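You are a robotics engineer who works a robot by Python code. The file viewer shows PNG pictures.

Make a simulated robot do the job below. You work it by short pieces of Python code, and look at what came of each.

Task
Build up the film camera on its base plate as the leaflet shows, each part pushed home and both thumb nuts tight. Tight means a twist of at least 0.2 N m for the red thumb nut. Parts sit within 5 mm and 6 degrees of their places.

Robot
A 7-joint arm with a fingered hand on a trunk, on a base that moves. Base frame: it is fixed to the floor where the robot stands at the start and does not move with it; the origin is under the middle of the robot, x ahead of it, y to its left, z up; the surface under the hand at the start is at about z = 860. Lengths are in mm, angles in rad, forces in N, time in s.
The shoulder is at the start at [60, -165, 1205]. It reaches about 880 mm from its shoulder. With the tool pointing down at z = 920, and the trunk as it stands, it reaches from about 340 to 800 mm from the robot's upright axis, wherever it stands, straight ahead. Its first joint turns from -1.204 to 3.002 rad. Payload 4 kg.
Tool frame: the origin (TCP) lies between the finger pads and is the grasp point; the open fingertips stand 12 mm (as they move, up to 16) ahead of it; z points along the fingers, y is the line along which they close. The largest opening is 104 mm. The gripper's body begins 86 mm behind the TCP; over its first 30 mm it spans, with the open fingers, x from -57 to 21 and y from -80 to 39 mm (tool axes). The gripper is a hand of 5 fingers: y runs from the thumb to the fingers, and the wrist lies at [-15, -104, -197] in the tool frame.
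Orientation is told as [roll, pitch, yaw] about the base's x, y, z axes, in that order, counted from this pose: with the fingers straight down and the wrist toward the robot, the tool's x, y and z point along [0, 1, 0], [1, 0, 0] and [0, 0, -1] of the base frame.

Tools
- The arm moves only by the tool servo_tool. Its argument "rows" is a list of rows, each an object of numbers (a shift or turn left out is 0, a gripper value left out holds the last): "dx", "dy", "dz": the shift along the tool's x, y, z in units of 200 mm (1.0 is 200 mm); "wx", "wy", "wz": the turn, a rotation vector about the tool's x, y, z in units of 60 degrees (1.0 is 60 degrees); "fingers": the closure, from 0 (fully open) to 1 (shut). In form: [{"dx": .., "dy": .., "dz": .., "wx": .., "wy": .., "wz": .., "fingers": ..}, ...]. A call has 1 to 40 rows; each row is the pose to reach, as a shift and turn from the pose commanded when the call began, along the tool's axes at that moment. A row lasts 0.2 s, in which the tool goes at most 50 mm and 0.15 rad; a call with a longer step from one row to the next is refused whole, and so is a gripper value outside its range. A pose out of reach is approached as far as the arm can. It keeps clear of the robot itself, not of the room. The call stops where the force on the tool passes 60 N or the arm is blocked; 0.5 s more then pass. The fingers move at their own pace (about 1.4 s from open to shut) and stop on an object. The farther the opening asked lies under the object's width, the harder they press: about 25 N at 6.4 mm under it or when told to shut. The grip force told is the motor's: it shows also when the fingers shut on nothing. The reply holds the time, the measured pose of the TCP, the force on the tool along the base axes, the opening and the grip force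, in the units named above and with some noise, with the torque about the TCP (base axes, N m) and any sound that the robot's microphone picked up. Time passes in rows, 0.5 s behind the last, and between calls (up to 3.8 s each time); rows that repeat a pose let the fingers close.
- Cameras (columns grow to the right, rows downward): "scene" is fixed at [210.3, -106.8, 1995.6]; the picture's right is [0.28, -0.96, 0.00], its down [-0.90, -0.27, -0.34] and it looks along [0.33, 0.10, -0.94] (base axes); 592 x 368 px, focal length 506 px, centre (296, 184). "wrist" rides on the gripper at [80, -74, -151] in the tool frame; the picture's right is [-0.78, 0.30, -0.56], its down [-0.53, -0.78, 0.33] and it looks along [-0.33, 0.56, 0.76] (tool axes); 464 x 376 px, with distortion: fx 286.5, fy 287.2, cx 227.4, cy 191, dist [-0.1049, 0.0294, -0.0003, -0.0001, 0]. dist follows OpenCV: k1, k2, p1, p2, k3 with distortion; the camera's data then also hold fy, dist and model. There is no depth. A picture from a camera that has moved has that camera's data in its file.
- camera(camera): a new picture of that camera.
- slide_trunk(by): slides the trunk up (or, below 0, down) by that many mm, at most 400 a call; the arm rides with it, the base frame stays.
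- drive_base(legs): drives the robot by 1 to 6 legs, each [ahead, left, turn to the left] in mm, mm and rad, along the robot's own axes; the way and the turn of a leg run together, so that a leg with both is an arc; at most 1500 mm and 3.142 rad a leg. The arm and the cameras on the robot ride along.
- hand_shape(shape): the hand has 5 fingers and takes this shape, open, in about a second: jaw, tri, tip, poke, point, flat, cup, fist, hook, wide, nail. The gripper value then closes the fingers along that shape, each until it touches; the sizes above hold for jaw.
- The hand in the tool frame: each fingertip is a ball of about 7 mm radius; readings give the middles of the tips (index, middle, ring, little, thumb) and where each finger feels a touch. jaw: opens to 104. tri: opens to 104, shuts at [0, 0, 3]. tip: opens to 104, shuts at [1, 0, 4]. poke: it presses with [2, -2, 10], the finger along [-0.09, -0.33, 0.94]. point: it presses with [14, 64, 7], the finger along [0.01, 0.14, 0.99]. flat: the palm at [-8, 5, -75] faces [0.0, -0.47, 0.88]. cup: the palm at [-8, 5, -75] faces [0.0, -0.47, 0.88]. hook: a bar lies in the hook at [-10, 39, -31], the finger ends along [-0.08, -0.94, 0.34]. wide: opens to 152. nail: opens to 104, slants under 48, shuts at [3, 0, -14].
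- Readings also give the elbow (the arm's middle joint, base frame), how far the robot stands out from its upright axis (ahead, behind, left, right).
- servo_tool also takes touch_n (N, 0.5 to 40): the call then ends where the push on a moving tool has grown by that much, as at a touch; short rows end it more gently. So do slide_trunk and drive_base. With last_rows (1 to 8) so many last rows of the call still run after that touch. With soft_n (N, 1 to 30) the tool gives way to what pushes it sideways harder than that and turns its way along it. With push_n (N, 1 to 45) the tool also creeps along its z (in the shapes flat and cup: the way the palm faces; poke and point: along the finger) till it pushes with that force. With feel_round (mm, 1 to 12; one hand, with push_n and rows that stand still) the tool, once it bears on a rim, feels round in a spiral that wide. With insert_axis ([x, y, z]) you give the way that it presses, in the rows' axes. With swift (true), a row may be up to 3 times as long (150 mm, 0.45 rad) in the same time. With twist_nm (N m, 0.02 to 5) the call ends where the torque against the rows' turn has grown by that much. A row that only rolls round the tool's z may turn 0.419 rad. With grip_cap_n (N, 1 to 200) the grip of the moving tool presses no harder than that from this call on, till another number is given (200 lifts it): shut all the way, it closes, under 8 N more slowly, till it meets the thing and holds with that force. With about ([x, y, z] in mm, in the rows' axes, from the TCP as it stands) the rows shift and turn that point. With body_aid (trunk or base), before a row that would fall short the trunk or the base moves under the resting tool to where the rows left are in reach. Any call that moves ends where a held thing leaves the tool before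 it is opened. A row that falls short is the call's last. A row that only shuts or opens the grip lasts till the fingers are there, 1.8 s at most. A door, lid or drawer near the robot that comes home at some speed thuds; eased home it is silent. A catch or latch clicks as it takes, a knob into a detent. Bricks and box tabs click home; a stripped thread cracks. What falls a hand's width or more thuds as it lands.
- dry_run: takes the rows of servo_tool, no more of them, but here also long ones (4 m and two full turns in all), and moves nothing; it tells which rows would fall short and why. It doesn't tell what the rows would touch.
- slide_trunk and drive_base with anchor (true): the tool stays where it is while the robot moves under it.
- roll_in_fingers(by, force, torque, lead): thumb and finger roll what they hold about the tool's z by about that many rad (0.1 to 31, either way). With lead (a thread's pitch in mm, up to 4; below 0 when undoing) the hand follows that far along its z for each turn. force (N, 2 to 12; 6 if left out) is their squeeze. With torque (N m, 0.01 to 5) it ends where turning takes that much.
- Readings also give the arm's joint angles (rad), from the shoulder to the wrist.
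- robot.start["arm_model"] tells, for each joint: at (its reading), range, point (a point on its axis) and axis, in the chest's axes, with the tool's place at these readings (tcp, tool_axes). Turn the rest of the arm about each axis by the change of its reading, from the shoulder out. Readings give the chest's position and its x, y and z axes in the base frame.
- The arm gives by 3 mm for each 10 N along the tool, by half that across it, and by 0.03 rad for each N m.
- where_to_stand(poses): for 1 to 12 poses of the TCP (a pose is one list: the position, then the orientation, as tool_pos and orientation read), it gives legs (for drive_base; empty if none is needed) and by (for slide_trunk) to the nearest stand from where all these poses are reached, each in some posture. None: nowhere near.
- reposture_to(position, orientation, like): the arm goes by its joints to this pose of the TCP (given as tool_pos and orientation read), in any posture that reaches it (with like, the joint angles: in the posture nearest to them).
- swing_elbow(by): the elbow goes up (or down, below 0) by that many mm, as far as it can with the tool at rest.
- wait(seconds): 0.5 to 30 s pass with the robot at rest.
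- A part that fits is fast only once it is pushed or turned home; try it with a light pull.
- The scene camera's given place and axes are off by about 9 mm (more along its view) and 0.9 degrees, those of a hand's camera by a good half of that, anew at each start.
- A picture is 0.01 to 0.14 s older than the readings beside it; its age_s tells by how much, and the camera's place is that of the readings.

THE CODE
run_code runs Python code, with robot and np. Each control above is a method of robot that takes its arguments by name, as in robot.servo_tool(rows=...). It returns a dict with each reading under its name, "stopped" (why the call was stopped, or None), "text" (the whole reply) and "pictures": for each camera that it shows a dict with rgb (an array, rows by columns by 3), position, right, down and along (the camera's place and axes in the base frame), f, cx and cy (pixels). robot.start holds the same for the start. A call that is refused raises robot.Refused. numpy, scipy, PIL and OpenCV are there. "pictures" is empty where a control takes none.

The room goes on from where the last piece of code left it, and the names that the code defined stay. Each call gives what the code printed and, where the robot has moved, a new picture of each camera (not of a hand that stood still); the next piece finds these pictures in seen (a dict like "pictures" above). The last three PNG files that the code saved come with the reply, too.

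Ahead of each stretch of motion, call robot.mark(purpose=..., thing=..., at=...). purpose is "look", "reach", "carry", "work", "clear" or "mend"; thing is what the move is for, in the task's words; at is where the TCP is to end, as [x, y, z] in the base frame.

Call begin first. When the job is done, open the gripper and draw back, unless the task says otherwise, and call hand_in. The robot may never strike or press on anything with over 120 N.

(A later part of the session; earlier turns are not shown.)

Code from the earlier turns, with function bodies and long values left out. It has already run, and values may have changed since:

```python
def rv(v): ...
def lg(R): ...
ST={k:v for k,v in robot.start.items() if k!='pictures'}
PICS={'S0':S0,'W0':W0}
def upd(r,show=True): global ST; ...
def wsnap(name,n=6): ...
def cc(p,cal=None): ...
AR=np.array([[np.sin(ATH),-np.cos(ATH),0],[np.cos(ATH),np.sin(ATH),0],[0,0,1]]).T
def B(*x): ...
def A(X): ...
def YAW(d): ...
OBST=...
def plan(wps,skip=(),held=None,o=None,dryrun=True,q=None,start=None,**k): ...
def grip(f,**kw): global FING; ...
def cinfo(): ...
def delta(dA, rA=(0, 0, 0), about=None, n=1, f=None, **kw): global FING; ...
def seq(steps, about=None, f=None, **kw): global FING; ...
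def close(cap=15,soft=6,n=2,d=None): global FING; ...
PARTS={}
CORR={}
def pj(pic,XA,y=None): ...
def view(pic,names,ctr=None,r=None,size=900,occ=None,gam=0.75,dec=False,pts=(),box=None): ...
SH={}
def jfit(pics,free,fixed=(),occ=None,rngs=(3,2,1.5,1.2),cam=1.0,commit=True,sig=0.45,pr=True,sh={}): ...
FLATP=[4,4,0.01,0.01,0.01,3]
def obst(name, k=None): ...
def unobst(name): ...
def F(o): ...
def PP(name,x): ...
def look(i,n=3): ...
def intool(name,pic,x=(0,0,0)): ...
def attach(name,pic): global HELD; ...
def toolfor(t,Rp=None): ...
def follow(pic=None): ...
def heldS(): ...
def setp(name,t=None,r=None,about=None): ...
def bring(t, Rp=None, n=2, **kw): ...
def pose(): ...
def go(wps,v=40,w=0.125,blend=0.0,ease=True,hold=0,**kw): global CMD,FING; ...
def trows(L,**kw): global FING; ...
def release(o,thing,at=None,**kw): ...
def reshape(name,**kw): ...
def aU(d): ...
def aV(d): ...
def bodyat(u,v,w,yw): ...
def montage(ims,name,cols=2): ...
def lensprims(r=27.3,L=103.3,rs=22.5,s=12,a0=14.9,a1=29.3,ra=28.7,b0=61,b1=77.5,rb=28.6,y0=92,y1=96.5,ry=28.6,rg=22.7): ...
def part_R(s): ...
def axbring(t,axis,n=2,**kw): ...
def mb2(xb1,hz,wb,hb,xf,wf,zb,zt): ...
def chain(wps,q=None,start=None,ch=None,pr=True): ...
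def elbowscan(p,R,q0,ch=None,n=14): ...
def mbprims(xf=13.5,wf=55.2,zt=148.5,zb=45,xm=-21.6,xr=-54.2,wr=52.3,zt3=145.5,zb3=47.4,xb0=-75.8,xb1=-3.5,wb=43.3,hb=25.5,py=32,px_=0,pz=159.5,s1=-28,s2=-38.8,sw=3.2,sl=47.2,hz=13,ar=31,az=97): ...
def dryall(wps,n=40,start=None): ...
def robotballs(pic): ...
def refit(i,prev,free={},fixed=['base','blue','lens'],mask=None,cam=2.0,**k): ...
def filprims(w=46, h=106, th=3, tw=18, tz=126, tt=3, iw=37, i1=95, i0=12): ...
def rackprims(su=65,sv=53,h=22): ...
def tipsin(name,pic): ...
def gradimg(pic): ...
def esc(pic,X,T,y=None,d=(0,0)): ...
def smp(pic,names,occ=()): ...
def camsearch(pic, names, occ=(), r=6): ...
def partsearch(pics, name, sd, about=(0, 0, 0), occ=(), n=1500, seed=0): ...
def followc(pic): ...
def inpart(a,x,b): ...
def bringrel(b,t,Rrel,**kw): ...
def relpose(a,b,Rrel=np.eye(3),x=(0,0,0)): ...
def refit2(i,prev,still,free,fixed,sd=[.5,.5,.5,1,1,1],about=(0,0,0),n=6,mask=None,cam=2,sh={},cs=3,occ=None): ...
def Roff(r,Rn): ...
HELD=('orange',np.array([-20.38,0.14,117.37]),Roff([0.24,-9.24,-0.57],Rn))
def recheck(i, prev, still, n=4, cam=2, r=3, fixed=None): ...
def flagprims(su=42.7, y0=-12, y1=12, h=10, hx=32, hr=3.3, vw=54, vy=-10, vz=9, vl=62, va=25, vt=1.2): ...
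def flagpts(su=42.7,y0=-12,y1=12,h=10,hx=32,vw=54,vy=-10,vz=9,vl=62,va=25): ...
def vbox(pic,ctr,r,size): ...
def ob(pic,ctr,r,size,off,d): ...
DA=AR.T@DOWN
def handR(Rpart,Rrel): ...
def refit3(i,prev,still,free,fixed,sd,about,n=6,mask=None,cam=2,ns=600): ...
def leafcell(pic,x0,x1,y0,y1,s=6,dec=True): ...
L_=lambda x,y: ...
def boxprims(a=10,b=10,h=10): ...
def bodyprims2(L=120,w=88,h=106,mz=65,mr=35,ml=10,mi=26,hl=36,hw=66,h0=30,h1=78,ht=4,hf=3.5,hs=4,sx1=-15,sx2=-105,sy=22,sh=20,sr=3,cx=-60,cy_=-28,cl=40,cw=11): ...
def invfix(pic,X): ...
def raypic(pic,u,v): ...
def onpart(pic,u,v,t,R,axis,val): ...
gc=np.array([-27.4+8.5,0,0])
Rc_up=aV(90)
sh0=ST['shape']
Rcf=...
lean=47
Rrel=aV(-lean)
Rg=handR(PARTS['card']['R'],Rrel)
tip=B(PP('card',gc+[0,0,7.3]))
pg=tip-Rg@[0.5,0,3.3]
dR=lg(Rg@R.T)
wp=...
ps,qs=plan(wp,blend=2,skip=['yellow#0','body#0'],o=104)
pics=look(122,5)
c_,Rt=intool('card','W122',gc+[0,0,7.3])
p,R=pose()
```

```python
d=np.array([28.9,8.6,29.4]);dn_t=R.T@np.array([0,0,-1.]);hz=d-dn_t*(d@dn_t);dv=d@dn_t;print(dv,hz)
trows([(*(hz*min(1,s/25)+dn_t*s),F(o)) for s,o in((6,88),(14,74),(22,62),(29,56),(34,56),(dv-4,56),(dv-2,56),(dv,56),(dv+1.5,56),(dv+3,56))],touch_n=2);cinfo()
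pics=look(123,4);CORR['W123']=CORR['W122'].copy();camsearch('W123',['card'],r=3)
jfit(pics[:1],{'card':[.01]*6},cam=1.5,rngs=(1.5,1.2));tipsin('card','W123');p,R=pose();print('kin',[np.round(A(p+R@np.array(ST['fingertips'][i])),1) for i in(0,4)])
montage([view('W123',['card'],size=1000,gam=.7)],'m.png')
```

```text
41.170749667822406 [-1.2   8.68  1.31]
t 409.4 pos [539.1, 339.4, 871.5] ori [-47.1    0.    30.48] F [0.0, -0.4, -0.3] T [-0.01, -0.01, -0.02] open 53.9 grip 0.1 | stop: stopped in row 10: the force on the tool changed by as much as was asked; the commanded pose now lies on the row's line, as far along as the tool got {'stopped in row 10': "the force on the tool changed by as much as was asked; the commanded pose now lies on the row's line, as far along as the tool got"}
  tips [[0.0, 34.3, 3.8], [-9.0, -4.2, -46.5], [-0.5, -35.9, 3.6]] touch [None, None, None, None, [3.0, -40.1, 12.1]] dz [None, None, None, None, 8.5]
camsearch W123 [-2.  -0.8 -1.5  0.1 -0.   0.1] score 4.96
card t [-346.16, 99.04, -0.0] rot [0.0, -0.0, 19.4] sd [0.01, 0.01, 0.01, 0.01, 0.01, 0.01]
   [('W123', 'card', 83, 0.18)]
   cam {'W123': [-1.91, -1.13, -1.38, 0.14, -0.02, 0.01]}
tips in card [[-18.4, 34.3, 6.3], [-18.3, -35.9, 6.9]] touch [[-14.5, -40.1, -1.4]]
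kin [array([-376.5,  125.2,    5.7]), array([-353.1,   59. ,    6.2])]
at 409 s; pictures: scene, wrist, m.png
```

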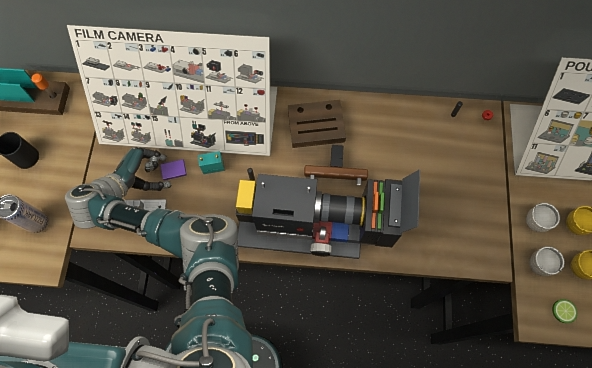

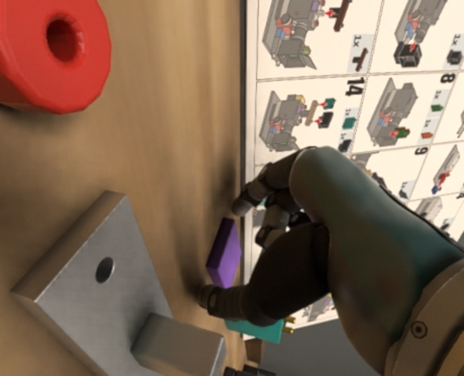

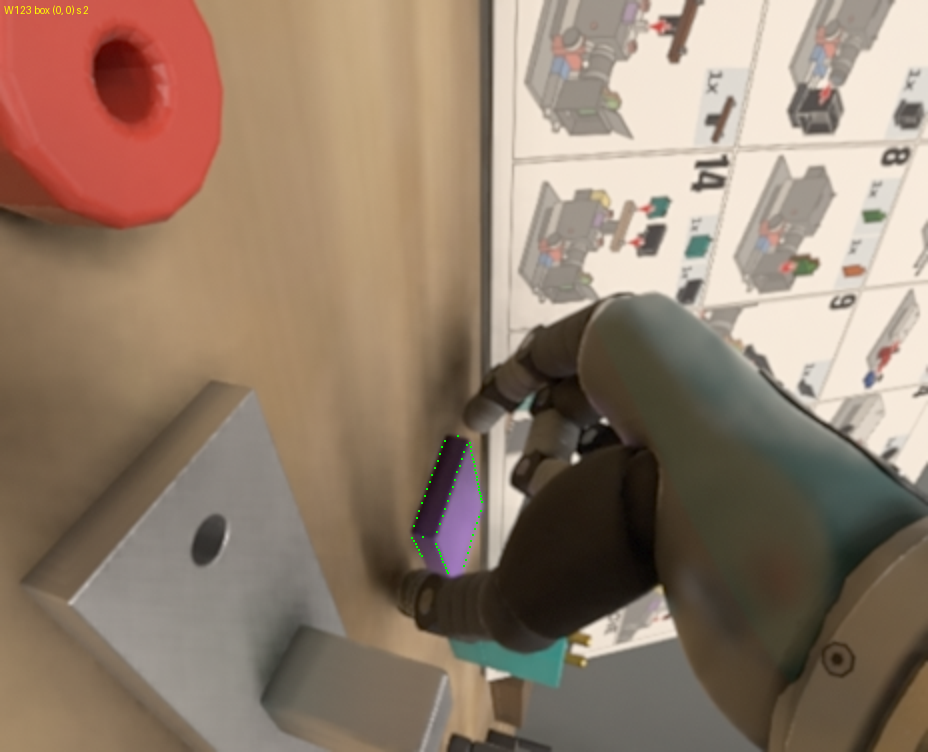

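```python
close(soft=6,d=dn_t*0.8);print(np.array(ST['mean force'])@AR)
pics=look(124,4);CORR['W124']=CORR['W123'].copy()
partsearch(['W124'],'card',[1,1,.3,.7,.7,1.5],n=400)
jfit(pics[:1],{'card':[1,1,.3,1,1,2]},cam=.01,rngs=(1.5,1.2)) if False else None
tipsin('card','W124');attach('card','W124')
montage([view('W124',['card'],size=1000,gam=.7,box=(170,170,300,330))],'m.png')
```

```text
t 410.6 pos [539.3, 339.5, 871.1] ori [-47.1   -0.17  30.48] F [0.7, 0.2, 3.4] T [0.0, -0.07, 0.02] open 35.3 grip 2.7 | stop: None 
  tips [[-1.9, 26.4, 5.1], [-9.0, -4.2, -46.5], [-0.6, -27.1, 3.1]] touch [[0.7, 26.0, 11.5], None, None, None, [0.8, -25.3, 7.2]] dz [6.4, None, None, None, 4.1]
[ 0.04 -0.03  2.82]
partsearch card [-0.5  0.5  0.2  0.5 -0.4  0. ] score 4.90 from 4.74 [np.float64(4.9), np.float64(4.9), np.float64(4.9), np.float64(4.9), np.float64(4.9)]
tips in card [[-15.4, 26.6, 6.4], [-17.9, -26.9, 7.1]] touch [[-12.6, 26.2, 0.1], [-15.9, -25.1, 3.2]]
held card at [-7.86 -0.13 20.84] rot off deg [[-0.69 -0.   -0.73]
 [ 0.    1.   -0.  ]
 [ 0.73 -0.   -0.69]]
at 411 s; pictures: scene, wrist, m.png
```

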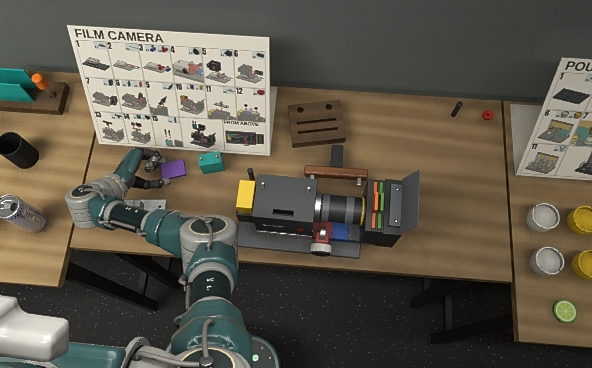

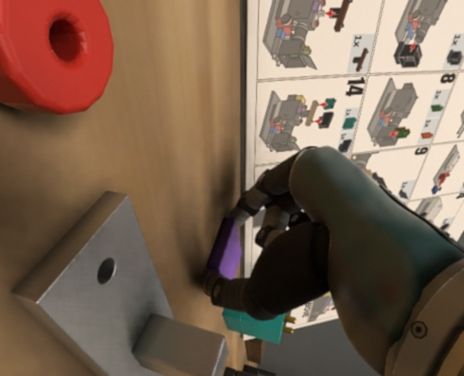

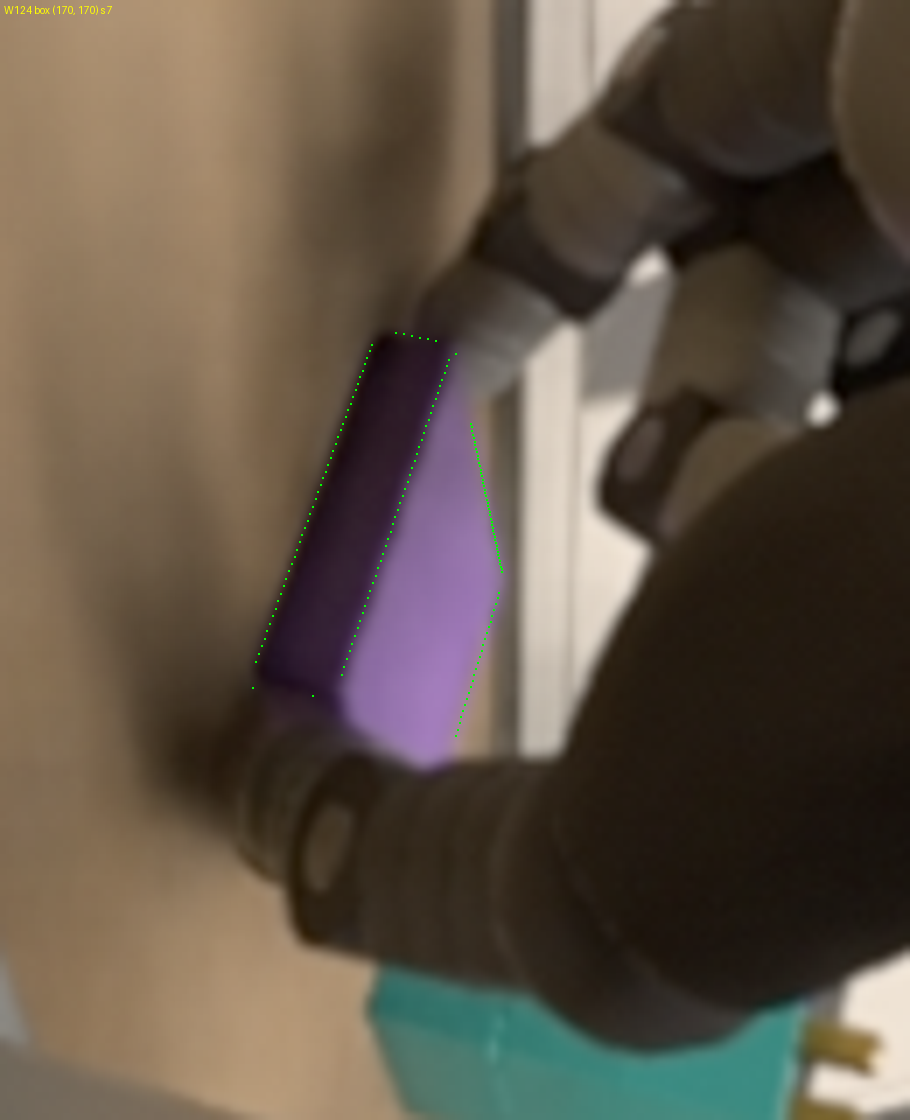

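```python
grip(1.0,n=1,grip_cap_n=10);cinfo();print(np.array(ST['mean force'])@AR)
pics=look(125,4);CORR['W125']=CORR['W124'].copy()
partsearch(['W125'],'card',[1,1,.5,1.5,1.5,1.5],n=400)
tipsin('card','W125');attach('card','W125')
montage([view('W125',['card'],size=1000,gam=.7,box=(170,170,300,330))],'m.png')
```

```text
t 411.5 pos [538.1, 339.0, 869.9] ori [-47.1    0.    30.65] F [0.3, -0.1, 2.6] T [-0.01, -0.03, 0.0] open 34.4 grip 9.5 | stop: None 
  tips [[-1.0, 23.6, 4.2], [-8.7, -3.7, -54.0], [-23.6, -7.0, -61.1], [-35.0, -7.0, -67.6], [-0.7, -26.1, 2.6]]
  tips [[-1.0, 23.6, 4.2], [-8.7, -3.7, -54.0], [-0.7, -26.1, 2.6]] touch [[-0.4, 19.9, 4.9], None, None, None, [-1.4, -22.0, 4.0]] dz [0.7, None, None, None, 1.4]
[-0.33  0.47  2.9 ]
partsearch card [-0.4 -0.2  0.1  0.1 -0.4 -0.4] score 5.27 from 5.20 [np.float64(5.27), np.float64(5.27), np.float64(5.27), np.float64(5.26), np.float64(5.27)]
tips in card [[-16.6, 23.6, 6.0], [-17.7, -26.1, 7.1]] touch [[-16.5, 19.9, 5.1], [-16.3, -22.0, 6.6]]
held card at [-8.03 -0.02 20.32] rot off deg [[-0.69 -0.01 -0.72]
 [-0.    1.   -0.  ]
 [ 0.72  0.   -0.69]]
at 411 s; pictures: scene, wrist, m.png
```

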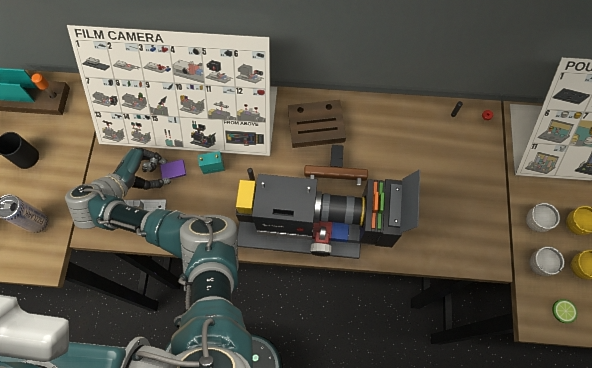

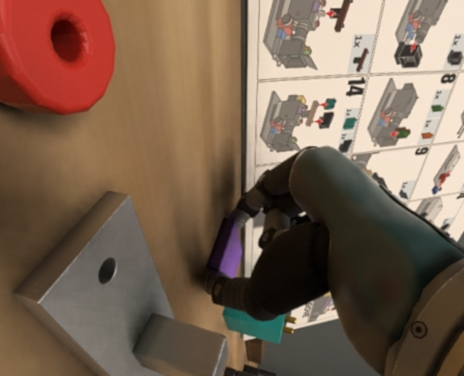

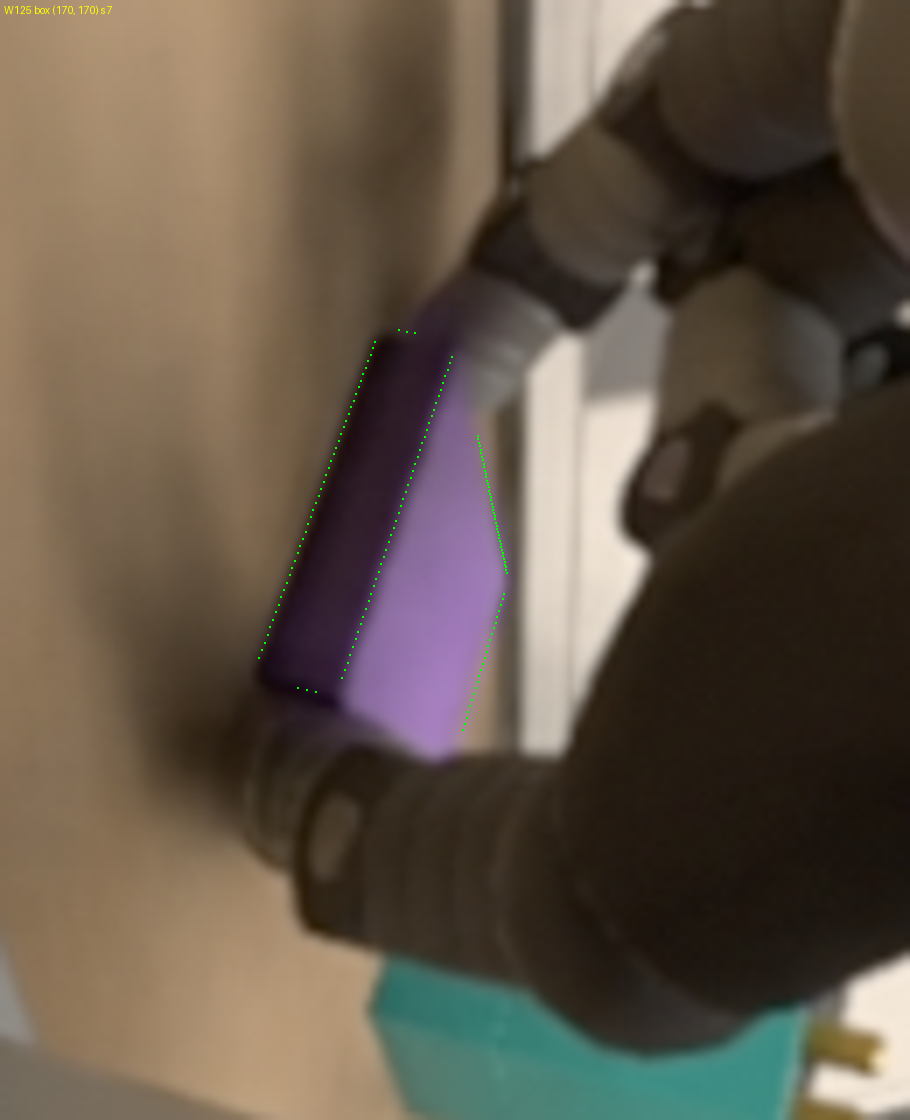

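```python
unobst('card');ce=np.array([27.5,0,4.15]);Rcf=YAW(90)@Rc_up
def toolpt(X,x,Rp): return toolfor(np.array(X,float)-Rp@np.array(x,float),Rp)
pf,Rf=toolpt([-59.3,-30.65,176.9-32],ce,Rcf)
robot.mark(purpose='carry',thing='card',at=pf.round().tolist())
p,R=pose();trows([(*(-dn_t*s),1) for s in(3,9,17,25)]);cinfo()
wsnap('W126',4);H0=HELD;follow('W126')
partsearch(['W126'],'card',[.5,.5,.5,1.5,3,1.5],about=gc+[2,0,6.5],n=600)
jfit(['W126'],{'card':[.7,.7,.7,2,3,2]},cam=.01,rngs=(1.5,1.2));attach('card','W126');print(np.degrees(lg(HELD[2]@H0[2].T)));tipsin('card','W126')
montage([view('W126',['card'],size=1000,gam=.7,box=(170,170,300,330))],'m.png')
p,R=pose();ph,Rf=toolpt([-59.3,-30.65,176.9+12],ce,Rcf);dR=lg(Rf@R.T)
wp=[(p+AR@[5,0,50],R,1),(B(-240,40,235),rv(.45*dR)@R,1),(B(-100,-10,275),rv(.9*dR)@R,1),(ph+[0,0,20],Rf,1),(ph,Rf,1,15)]
ps,qs=plan(wp,held=heldS(),o=36,blend=2,skip=['table']);print(np.round(np.array(qs)[::3],2))
```

```text
t 412.7 pos [537.4, 339.7, 894.1] ori [-47.04   0.06  30.54] F [-0.5, -0.3, 0.0] T [0.04, -0.01, 0.01] open 32.9 grip 4.5 | stop: None 
  tips [[-0.6, 23.3, 4.0], [-8.9, -4.3, -56.4], [-0.1, -26.5, 3.2]] touch [[0.6, 18.8, 3.9], None, None, None, [-0.3, -21.1, 2.5]] dz [-0.1, None, None, None, -0.7]
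partsearch card [-0.3 -0.2 -0.9 -1.6  4.7 -0.9] score 5.51 from 4.62 [np.float64(5.51), np.float64(5.48), np.float64(5.51), np.float64(5.5), np.float64(5.51)]
card t [-349.37, 97.39, 23.38] rot [-0.16, 3.8, 17.79] sd [0.52, 0.51, 0.19, 0.31, 0.28, 0.6]
   [('W126', 'card', 57, 0.23)]
   cam {'W126': [-0.0, -0.0, -0.0, -0.0, 0.0, -0.0]}
held card at [-5.59 -0.5  21.17] rot off deg [[-0.63 -0.02 -0.77]
 [-0.03  1.   -0.01]
 [ 0.77  0.02 -0.63]]
[0.8  4.69 1.01]
tips in card [[-17.1, 23.4, 6.8], [-16.7, -26.4, 7.3]] touch [[-17.8, 18.9, 6.0], [-17.3, -21.0, 7.9]]
rows 20 err 0.0 q [0.87, 0.93, -0.94, 1.46, 2.08, -1.79, -0.83] margin [1.93, 0.29, 0.98, 0.47, 0.78, 0.2, 2.17] elbowA [ 159.94 -188.89  385.94]
clear: [('body#0', 11, 'row19', 's46'), ('body#6', 23, 'row13', 's57'), ('yellow#0', 35, 'row11', 's47'), ('teal', 39, 'row1', 's46'), ('leaflet', 43, 'row0', 's37')]
every row is in reach

[[ 0.78 -0.11 -1.59  1.15 -0.15 -1.63  0.83]
 [ 0.85  0.14 -1.44  1.63  0.04 -1.71  0.64]
 [ 0.9   0.43 -1.21  1.97  0.49 -1.62  0.42]
 [ 0.94  0.67 -0.99  2.03  1.07 -1.5   0.14]
 [ 0.91  0.85 -0.88  1.89  1.58 -1.48 -0.25]
 [ 0.9   0.91 -0.85  1.65  1.96 -1.68 -0.59]
 [ 0.87  0.92 -0.92  1.47  2.08 -1.8  -0.82]]
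at 413 s; pictures: scene, wrist, m.png
```

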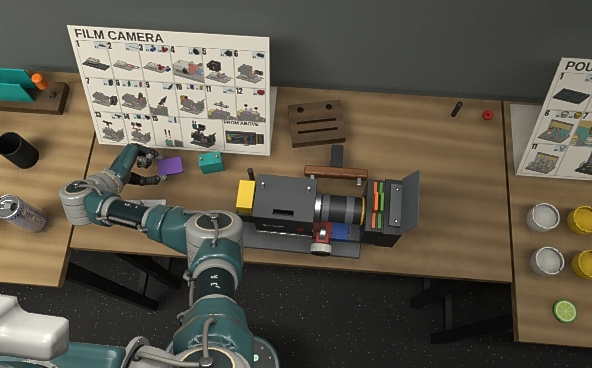

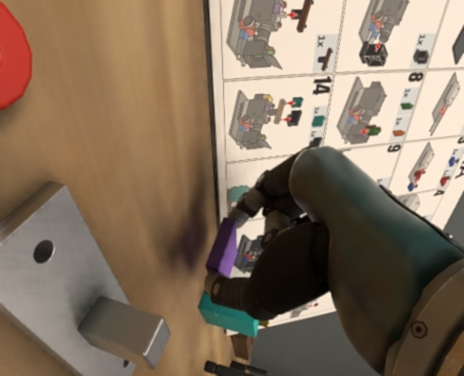

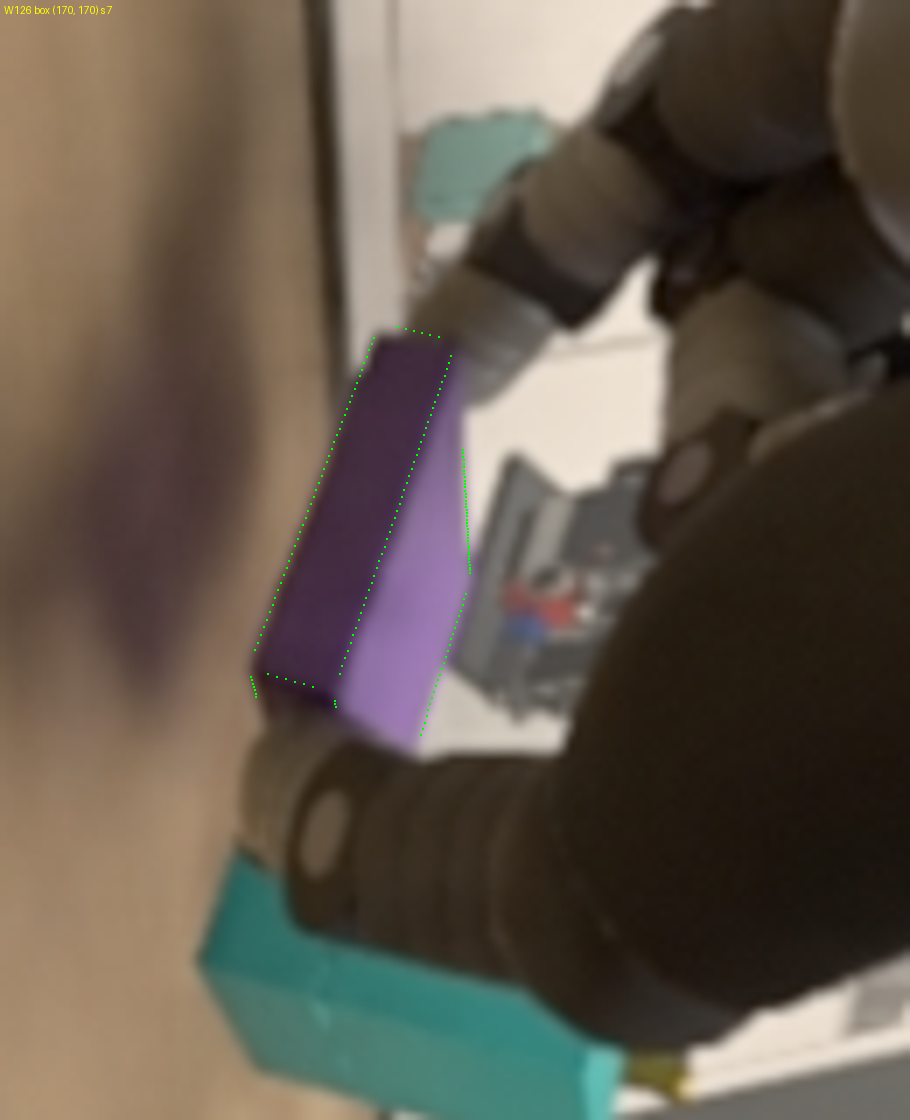

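```python
go(wp,blend=2,grip_cap_n=10);cinfo()
pics=look(127,6);followc('W127');camsearch('W127',['body','yellow','base'],['card'],r=5);CORR['S127']=np.r_[-1.7,-1,-.8,0,0,0];followc('W127')
partsearch(pics,'card',[.7,.7,.7,4,1.5,1.5],about=gc+[2,0,6.5],n=1000)
montage([view('W127',['card','body','yellow'],size=1000,gam=.6),view('S127',['card','body'],ctr=[-60,-30,200],r=70,size=800,gam=.6)],'m.png')
```

```text
t 417.1 pos [484.4, 12.4, 1098.7] ori [ 39.3   -1.15 101.81] F [-0.7, 0.9, -0.1] T [-0.01, -0.03, 0.02] open 32.9 grip 4.0 | stop: None 
  atA [-57.34 -23.31 235.98] errA [ 1.99  2.42 -0.36] [-0.08 -0.35  0.22] FA [-1.02 -0.51 -0.1 ] q [0.799, 0.881, -0.806, 1.482, 2.011, -1.845, -0.778]
  tips [[0.0, 24.4, 5.5], [-8.7, -2.7, -56.4], [-0.1, -26.5, 3.2]] touch [[0.5, 18.5, 5.4], None, None, None, [0.5, -20.6, 4.2]] dz [-0.1, None, None, None, 1.0]
camsearch W127 [-1.4  0.2  0.2  0.   0.   0. ] score 4.51
partsearch card [ 0.3 -0.6 -0.1  1.6  0.9  0.9] score 5.79 from 5.21 [np.float64(5.79), np.float64(5.78), np.float64(5.78), np.float64(5.79), np.float64(5.78)]
at 417 s; pictures: scene, wrist, m.png
```

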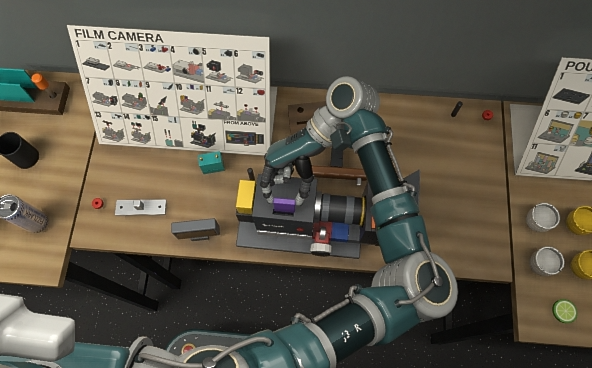

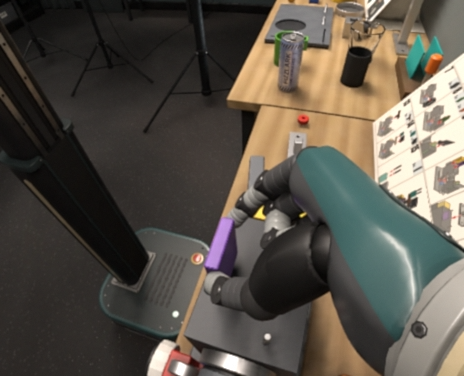

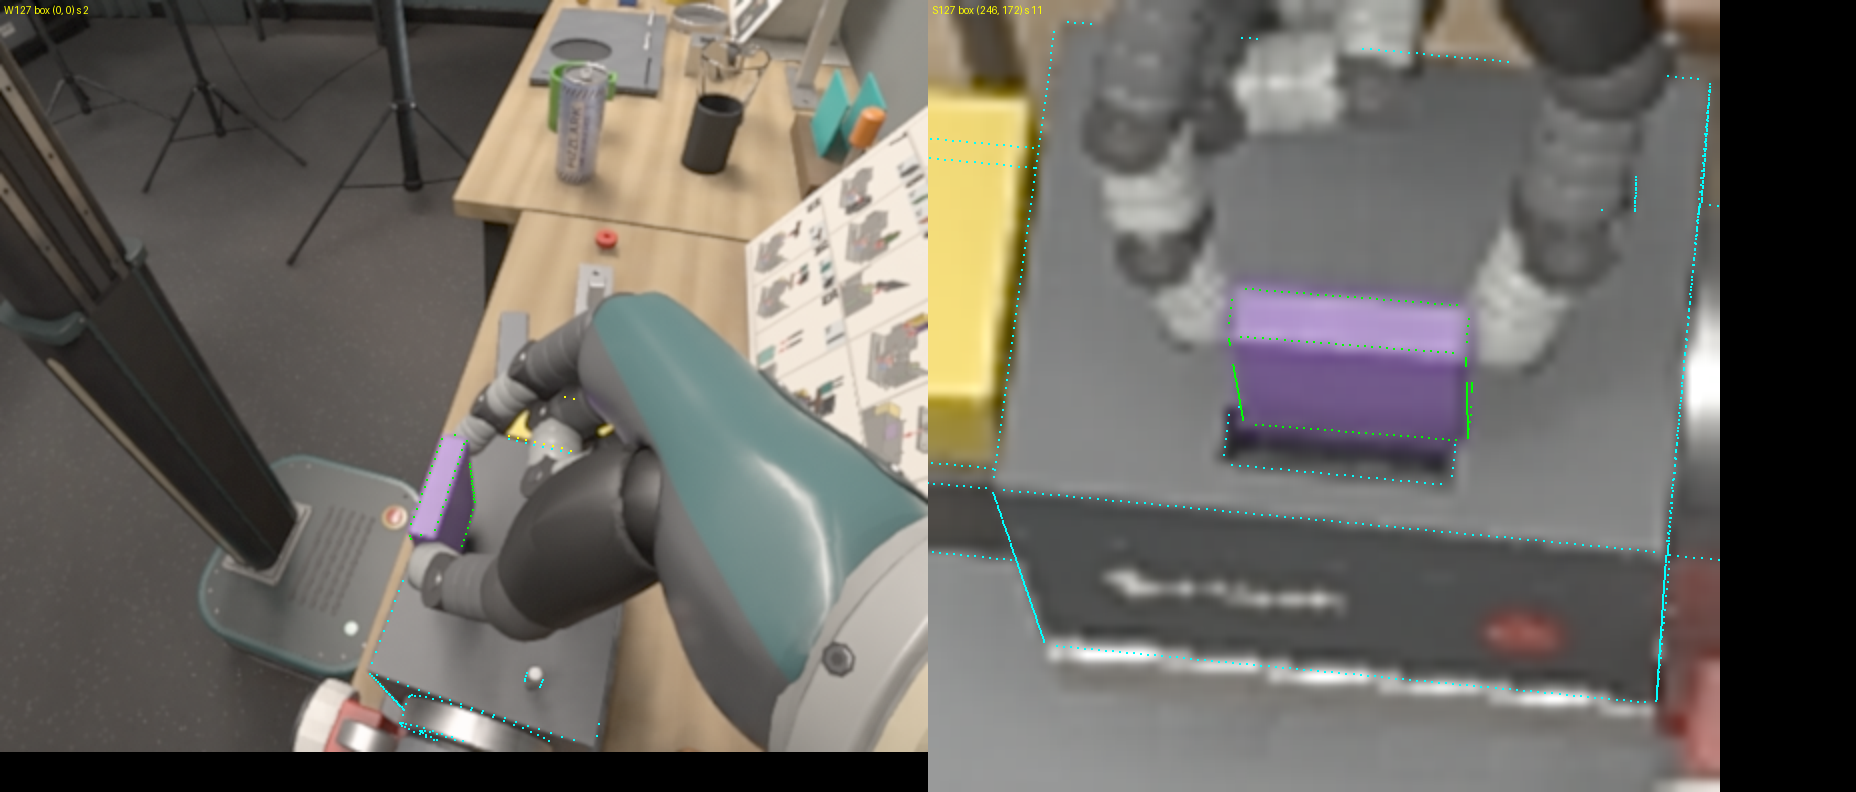

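```python
import time, inspect
print(pics)
r=jfit(pics,{'card':[1,1,1,2,2,2]},fixed=['body','base','yellow','lens'],cam=2,rngs=(1.5,1.2,1.2))
print(r)
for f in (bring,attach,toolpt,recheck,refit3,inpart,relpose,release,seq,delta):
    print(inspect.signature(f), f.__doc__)
```

```text
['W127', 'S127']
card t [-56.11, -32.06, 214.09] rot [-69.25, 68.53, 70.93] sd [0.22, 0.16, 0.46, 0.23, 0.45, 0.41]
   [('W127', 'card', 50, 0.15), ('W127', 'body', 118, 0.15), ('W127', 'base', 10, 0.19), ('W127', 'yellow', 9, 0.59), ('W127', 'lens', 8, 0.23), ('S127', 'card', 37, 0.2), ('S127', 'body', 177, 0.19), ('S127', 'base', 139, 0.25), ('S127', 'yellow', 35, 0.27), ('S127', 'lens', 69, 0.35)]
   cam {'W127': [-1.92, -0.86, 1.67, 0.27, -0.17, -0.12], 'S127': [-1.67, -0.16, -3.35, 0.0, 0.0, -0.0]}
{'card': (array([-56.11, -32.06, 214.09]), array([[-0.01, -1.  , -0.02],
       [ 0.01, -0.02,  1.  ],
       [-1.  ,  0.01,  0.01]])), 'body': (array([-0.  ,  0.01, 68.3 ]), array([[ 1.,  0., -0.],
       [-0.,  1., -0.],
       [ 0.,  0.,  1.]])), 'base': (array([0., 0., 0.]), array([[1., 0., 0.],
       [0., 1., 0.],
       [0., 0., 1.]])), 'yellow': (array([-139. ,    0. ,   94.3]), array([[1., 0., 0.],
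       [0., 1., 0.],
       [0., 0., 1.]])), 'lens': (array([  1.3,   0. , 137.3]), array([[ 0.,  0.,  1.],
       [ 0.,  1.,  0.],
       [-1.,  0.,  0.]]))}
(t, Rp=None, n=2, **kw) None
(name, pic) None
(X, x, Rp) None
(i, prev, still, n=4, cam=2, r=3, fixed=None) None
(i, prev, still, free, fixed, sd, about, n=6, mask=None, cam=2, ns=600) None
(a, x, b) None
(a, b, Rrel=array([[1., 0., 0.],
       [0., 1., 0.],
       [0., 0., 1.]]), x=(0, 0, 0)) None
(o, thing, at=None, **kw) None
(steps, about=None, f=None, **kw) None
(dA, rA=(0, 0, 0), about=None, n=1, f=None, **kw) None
at 417 s; pictures: none, as the robot has not moved
```

```python
attach('card','W127')
print(inpart('card',ce,'body'))
print(relpose('card','body',Rcf,ce))
print(tipsin('card','W127'))
```

```text
held card at [-6.01 -0.27 21.92] rot off deg [[-0.65 -0.   -0.76]
 [-0.01  1.    0.01]
 [ 0.76  0.02 -0.65]]
[-56.45 -27.53 118.36]
  card in body [-56.45, -27.53, 118.36] rot err [0.82, 0.56, 1.17]
None
tips in card [[-16.7, 24.4, 6.3], [-17.7, -26.5, 7.4]] touch [[-17.0, 18.5, 5.9], [-17.4, -20.6, 6.4]]
None
at 417 s; pictures: none, as the robot has not moved
```

```python
ims=[view('S127',['card','body'],ctr=(-58,-30,195),r=60,size=700),view('W127',['card','body'],ctr=(-58,-30,205),r=70,size=700)]
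montage(ims,'m.png',2)
print({k:v for k,v in SH['body'].items() if not callable(v)} if isinstance(SH['body'],dict) else SH['body'])
```

```text
(<function bodyprims2 at 0x7ff9201ccc20>, {'L': 119.80019766526998, 'w': 89.2, 'h': 108.6344394570615, 'mz': 68.84180638767923, 'mr': 32.63956005227067, 'ml': 11.256651682276381, 'mi': 23.40504025548151, 'hl': 39.03164021980835, 'hw': 67.0, 'h0': 19.917099603298148, 'h1': 69.0, 'ht': 3.5, 'hf': 2.6, 'hs': 3.9, 'sx1': -14.3, 'sx2': -104, 'sy': 17.5, 'sh': 21.58301427757798, 'sr': 3, 'cx': -59.32547037791409, 'cy_': -30.65371825000483, 'cl': 40.66866634792998, 'cw': 10.735428707862965})
at 417 s; pictures: m.png
```

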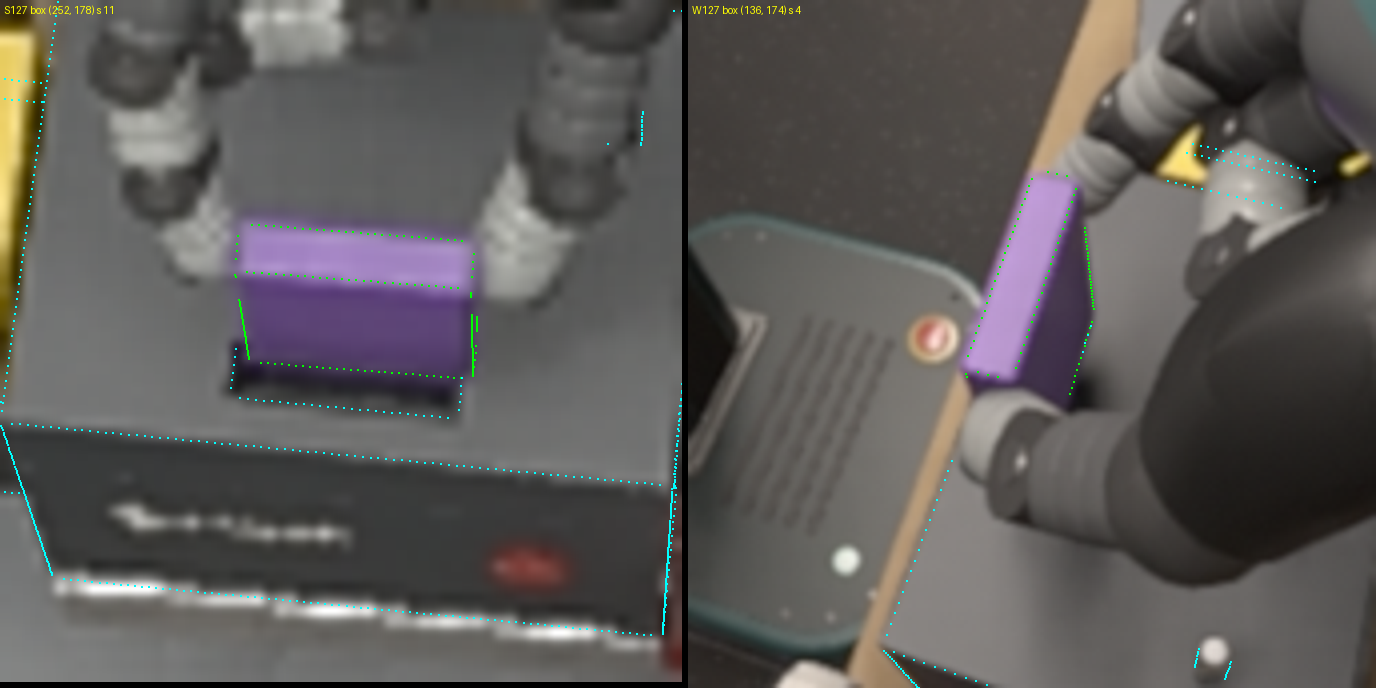

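```python
slot=np.array([-59.33,-30.65,108.63])
bringrel('body',slot+[0,0,3]-Rcf@ce,Rcf)
pics=refit3(128,'W127',['body','base','yellow','lens'],{},['body','base','yellow','lens'],[.8,.8,.8,1,1,1],ce)
relpose('card','body',Rcf,ce)
ims=[view(pics[1],['card','body'],ctr=(-58,-30,195),r=60,size=700),view(pics[0],['card','body'],ctr=(-58,-30,205),r=70,size=700)]
montage(ims,'m.png',2)
```

```text
t 418.0 pos [482.3, 15.1, 1091.1] ori [ 39.71  -0.74 100.84] F [0.6, 0.2, 0.1] T [-0.01, -0.02, 0.01] open 32.9 grip 4.3 | stop: None 
  moved [-5.58 -1.86 -7.22] [-0.44 -0.51 -0.98] nowA [-63.06 -24.38 228.84] FA [-0.08  0.63  0.1 ] TA [0.02, -0.01, 0.01]
camsearch W128 [-4.  -2.9  2.3  0.3 -0.2 -0.1] score 4.65
partsearch card [ 0.2  0.  -0.6  0.6  0.3 -0.1] score 5.63 from 5.44 [np.float64(5.63), np.float64(5.62), np.float64(5.63), np.float64(5.63), np.float64(5.63)]
card t [-59.11, -33.1, 205.29] rot [-68.66, 68.26, 68.34] sd [0.27, 0.17, 0.48, 0.24, 0.65, 0.46]
   [('W128', 'card', 46, 0.15), ('W128', 'body', 95, 0.13), ('W128', 'base', 5, 0.1), ('W128', 'yellow', 8, 0.59), ('S128', 'card', 34, 0.27), ('S128', 'body', 173, 0.21), ('S128', 'base', 138, 0.24), ('S128', 'yellow', 35, 0.24), ('S128', 'lens', 62, 0.37)]
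   cam {'W128': [-1.22, -1.13, 2.77, 0.0, 0.31, -0.37], 'S128': [-1.56, -0.24, -2.93, 0.0, 0.0, -0.0]}
held card at [-5.88 -1.64 21.58] rot off deg [[-0.65 -0.03 -0.76]
 [-0.02  1.   -0.01]
 [ 0.76  0.01 -0.65]]
  card in body [-58.54, -28.58, 109.56] rot err [0.79, -1.05, -0.71]
at 418 s; pictures: scene, wrist, m.png
```

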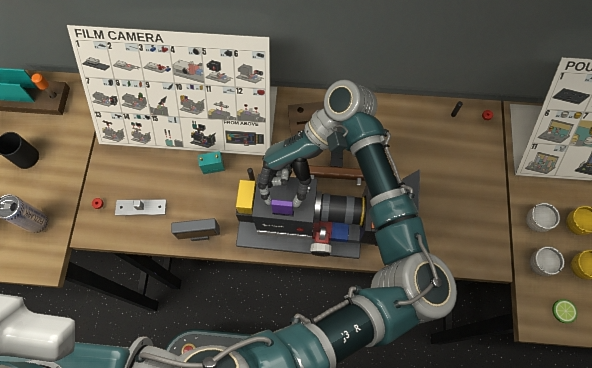

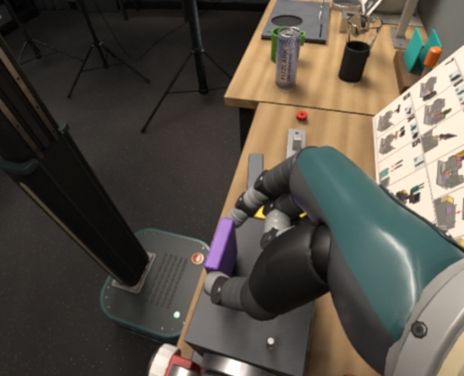

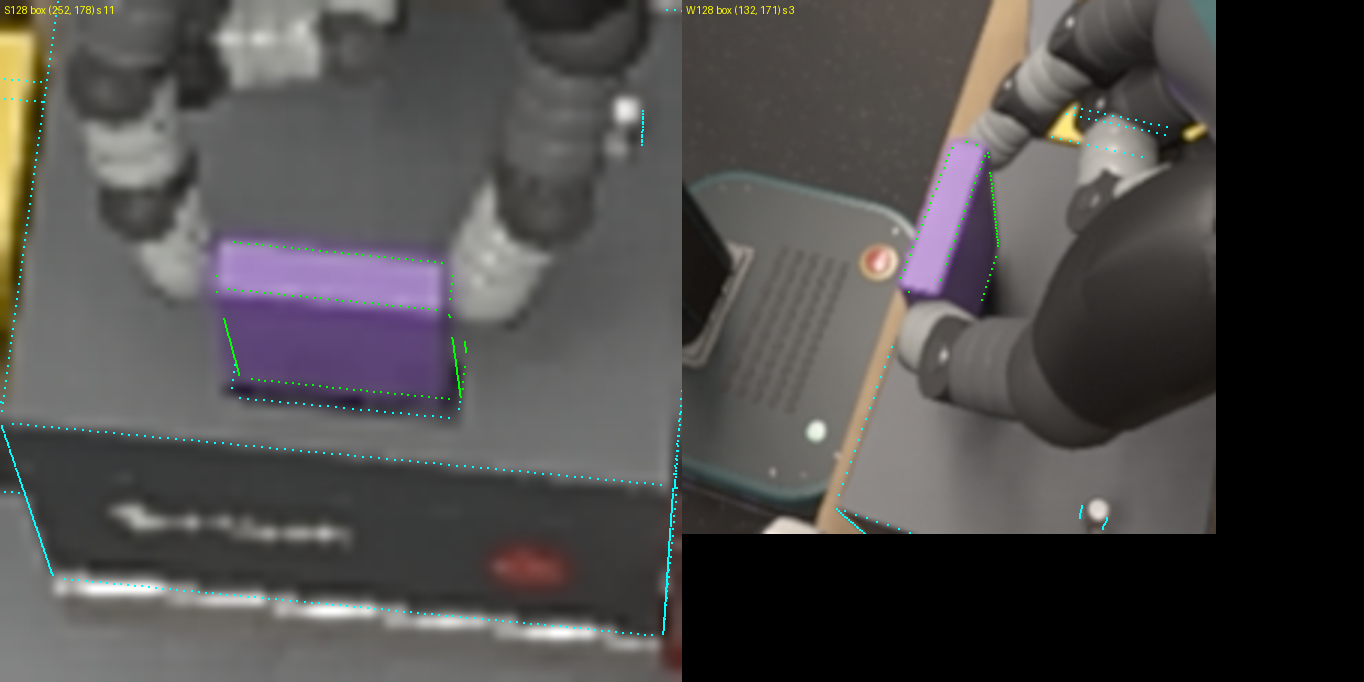

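```python
from scipy.ndimage import map_coordinates
def prof(pic,V,W,Us):
    c=cc(pic);im=c['fl'] if c['fl'].ndim==3 else c['rgb']
    uv=pj(pic,np.array([[u,V,W] for u in Us]))
    return np.array([map_coordinates(im[...,k].astype(float),[uv[:,1],uv[:,0]],order=1) for k in range(3)]).T
Us=np.arange(-88,-30,1.0)
import matplotlib
print(cc('S128').keys())
for pic,V,Ws in (('S127',-32,(192,200,210)),('S128',-33,(184,192,202))):
    for W in Ws:
        p=prof(pic,V,W,Us);s=p[:,2]-p[:,1];s=s-np.median(np.r_[s[:4],s[-4:]]);m=np.median(s[22:36])
        i=np.where(s>m/2)[0];a=i[0];b=i[-1]
        ua=Us[a-1]+(m/2-s[a-1])/(s[a]-s[a-1]);ub=Us[b]+(s[b]-m/2)/(s[b]-s[b+1])
        print(pic,W,round(ua,2),round(ub,2),'ctr',round((ua+ub)/2,2),'w',round(ub-ua,2))
# slot, when open
for pic in ('S127','S126','S125','S124'):
    if pic in PICS:
        if pic not in CORR: CORR[pic]=CORR['S127'].copy()
        p=prof(pic,-33.5,176.9,Us);s=-p.mean(1);s=s-np.median(np.r_[s[:4],s[-4:]]);m=np.median(s[22:36])
        i=np.where(s>m/2)[0];a=i[0];b=min(i[-1],len(s)-2)
        ua=Us[a-1]+(m/2-s[a-1])/(s[a]-s[a-1]);ub=Us[b]+(s[b]-m/2)/(s[b]-s[b+1])
        print(pic,'slot',round(ua,2),round(ub,2),'ctr',round((ua+ub)/2,2),'w',round(ub-ua,2),CORR[pic].round(2))
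ims=[view(p,[],ctr=(-58,-30,190),r=45,size=700) for p in ('S127','S128')]
montage(ims,'m.png',2)
```

```text
Traceback (most recent call last):
  File "code281", line 7, in <module>
    import matplotlib
ModuleNotFoundError: No module named 'matplotlib'
at 418 s; pictures: none, as the robot has not moved
```

```python
print(cc('S128').keys())
for pic,V,Ws in (('S127',-32,(192,200,210)),('S128',-33,(184,192,202))):
    for W in Ws:
        p=prof(pic,V,W,Us);s=p[:,2]-p[:,1];s=s-np.median(np.r_[s[:4],s[-4:]]);m=np.median(s[22:36])
        i=np.where(s>m/2)[0];a=i[0];b=i[-1]
        ua=Us[a-1]+(m/2-s[a-1])/(s[a]-s[a-1]);ub=Us[b]+(s[b]-m/2)/(s[b]-s[b+1])
        print(pic,W,round(ua,2),round(ub,2),'ctr',round((ua+ub)/2,2),'w',round(ub-ua,2))
for pic in ('S127','S126','S125','S124'):
    if pic in PICS:
        if pic not in CORR: CORR[pic]=CORR['S127'].copy()
        p=prof(pic,-33.5,176.9,Us);s=-p.mean(1);s=s-np.median(np.r_[s[:4],s[-4:]]);m=np.median(s[22:36])
        i=np.where(s>m/2)[0];a=i[0];b=min(i[-1],len(s)-2)
        ua=Us[a-1]+(m/2-s[a-1])/(s[a]-s[a-1]);ub=Us[b]+(s[b]-m/2)/(s[b]-s[b+1])
        print(pic,'slot',round(ua,2),round(ub,2),'ctr',round((ua+ub)/2,2),'w',round(ub-ua,2),CORR[pic].round(2))
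ims=[view(p,[],ctr=(-58,-30,190),r=45,size=700) for p in ('S127','S128')]
montage(ims,'m.png',2)
```

```text
dict_keys(['position', 'right', 'down', 'along', 'f', 'cx', 'cy', 'age_s', 'rgb', 'fl', 'r', 'st', 'gr', 'sp'])
S127 192 -77.56 -37.57 ctr -57.57 w 39.99
S127 200 -76.96 -37.03 ctr -56.99 w 39.93
S127 210 -76.38 -36.66 ctr -56.52 w 39.72
S128 184 -80.97 -41.45 ctr -61.21 w 39.52
S128 192 -80.83 -41.28 ctr -61.06 w 39.55
S128 202 -80.65 -41.26 ctr -60.95 w 39.4
S127 slot -80.81 -39.14 ctr -59.97 w 41.67 [-1.67 -0.16 -3.35  0.    0.   -0.  ]
S125 slot -80.72 -39.39 ctr -60.05 w 41.34 [-1.67 -0.16 -3.35  0.    0.   -0.  ]
S124 slot -80.77 -39.4 ctr -60.08 w 41.36 [-1.67 -0.16 -3.35  0.    0.   -0.  ]
at 418 s; pictures: m.png
```

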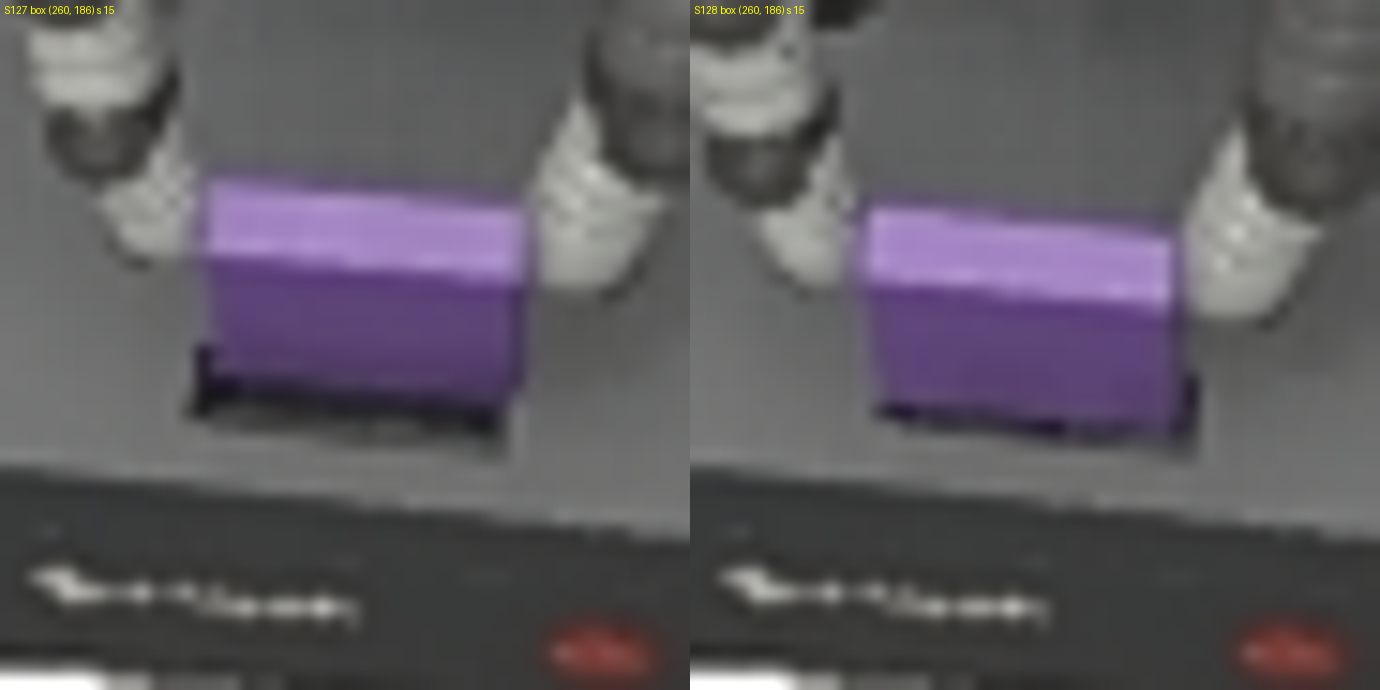

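```python
P=PARTS['card'];P['R']=Rcf.copy();P['t']=PP('body',np.array([-60.6,-29.6,111.0]))-Rcf@ce
jfit(pics,{'card':[.3,1,1,1,.5,.5]},fixed=['body','base','yellow','lens'],cam=2,rngs=(1.5,1.2,1.2));attach('card',pics[0])
relpose('card','body',Rcf,ce)
def profV(pic,U,W,Vs):
    c=cc(pic);im=c['fl'];uv=pj(pic,np.array([[U,v,W] for v in Vs]))
    return np.array([map_coordinates(im[...,k].astype(float),[uv[:,1],uv[:,0]],order=1) for k in range(3)]).T
Vs=np.arange(-44,-18,1.0)
print(Vs)
for pic in ('S124','S125','S127','S128'):
    p=np.mean([profV(pic,u,176.9,Vs) for u in np.arange(-74,-46,1.)],0);print(pic,p.mean(1).round(0));print('    ',(p[:,2]-p[:,1]).round(0))
ims=[view(pics[1],['card','body'],ctr=(-58,-30,195),r=45,size=700),view(pics[0],['card','body'],ctr=(-58,-30,205),r=50,size=700)]
montage(ims,'m.png',2)
```

```text
card t [-60.69, -33.32, 205.27] rot [-69.14, 69.02, 69.47] sd [0.19, 0.17, 0.45, 0.26, 0.42, 0.34]
   [('W128', 'card', 46, 0.12), ('W128', 'body', 95, 0.13), ('W128', 'base', 5, 0.11), ('W128', 'yellow', 8, 0.6), ('S128', 'card', 35, 0.23), ('S128', 'body', 173, 0.2), ('S128', 'base', 138, 0.24), ('S128', 'yellow', 35, 0.27), ('S128', 'lens', 62, 0.35)]
   cam {'W128': [-1.1, -1.03, 2.57, -0.02, 0.34, -0.32], 'S128': [-1.66, -0.16, -3.24, 0.0, 0.0, -0.0]}
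held card at [-5.78 -0.1  21.87] rot off deg [[-0.64 -0.   -0.76]
 [-0.01  1.    0.  ]
 [ 0.76  0.01 -0.64]]
  card in body [-60.67, -29.04, 109.5] rot err [0.28, -0.01, 0.11]
[-44. -43. -42. -41. -40. -39. -38. -37. -36. -35. -34. -33. -32. -31. -30. -29. -28. -27. -26. -25. -24. -23. -22. -21. -20. -19.]
S124 [78. 89. 90. 89. 89. 89. 86. 72. 59. 51. 41. 27. 17. 14. 14. 13. 14. 22. 41. 70. 93. 98. 95. 93. 92. 91.]
     [-1. -1. -1. -1. -1. -1. -1. -1. -1. -1. -0. -0.  0.  0.  0.  0.  0. -0. -0. -0. -1. -1. -1. -1. -1. -1.]
S125 [79. 90. 90. 89. 89. 89. 86. 72. 59. 51. 41. 27. 17. 14. 14. 13. 14. 22. 41. 70. 93. 98. 95. 93. 92. 91.]
     [-1. -1. -1. -1. -1. -1. -1. -1. -1. -1. -1. -0. -0.  0.  0.  0.  0.  0. -0. -0. -1. -1. -1. -1. -1. -1.]
S127 [76. 86. 87. 86. 86. 87. 83. 69. 54. 45. 37. 29. 23. 25. 31. 42. 51. 55. 57. 59. 62. 64. 66. 67. 67. 68.]
     [-1. -1. -1. -1. -1. -1. -1. -1. -1. -0.  1.  3.  6. 11. 17. 23. 30. 35. 39. 42. 44. 45. 46. 47. 48. 48.]
S128 [74. 83. 85. 84. 84. 85. 81. 65. 46. 38. 40. 50. 60. 63. 64. 65. 65. 66. 67. 68. 69. 69. 69. 69. 69. 70.]
     [-0. -0. -1. -1. -1. -0.  1.  3.  7. 12. 19. 27. 34. 40. 43. 46. 47. 47. 48. 48. 49. 49. 50. 51. 53. 56.]
at 418 s; pictures: m.png
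```

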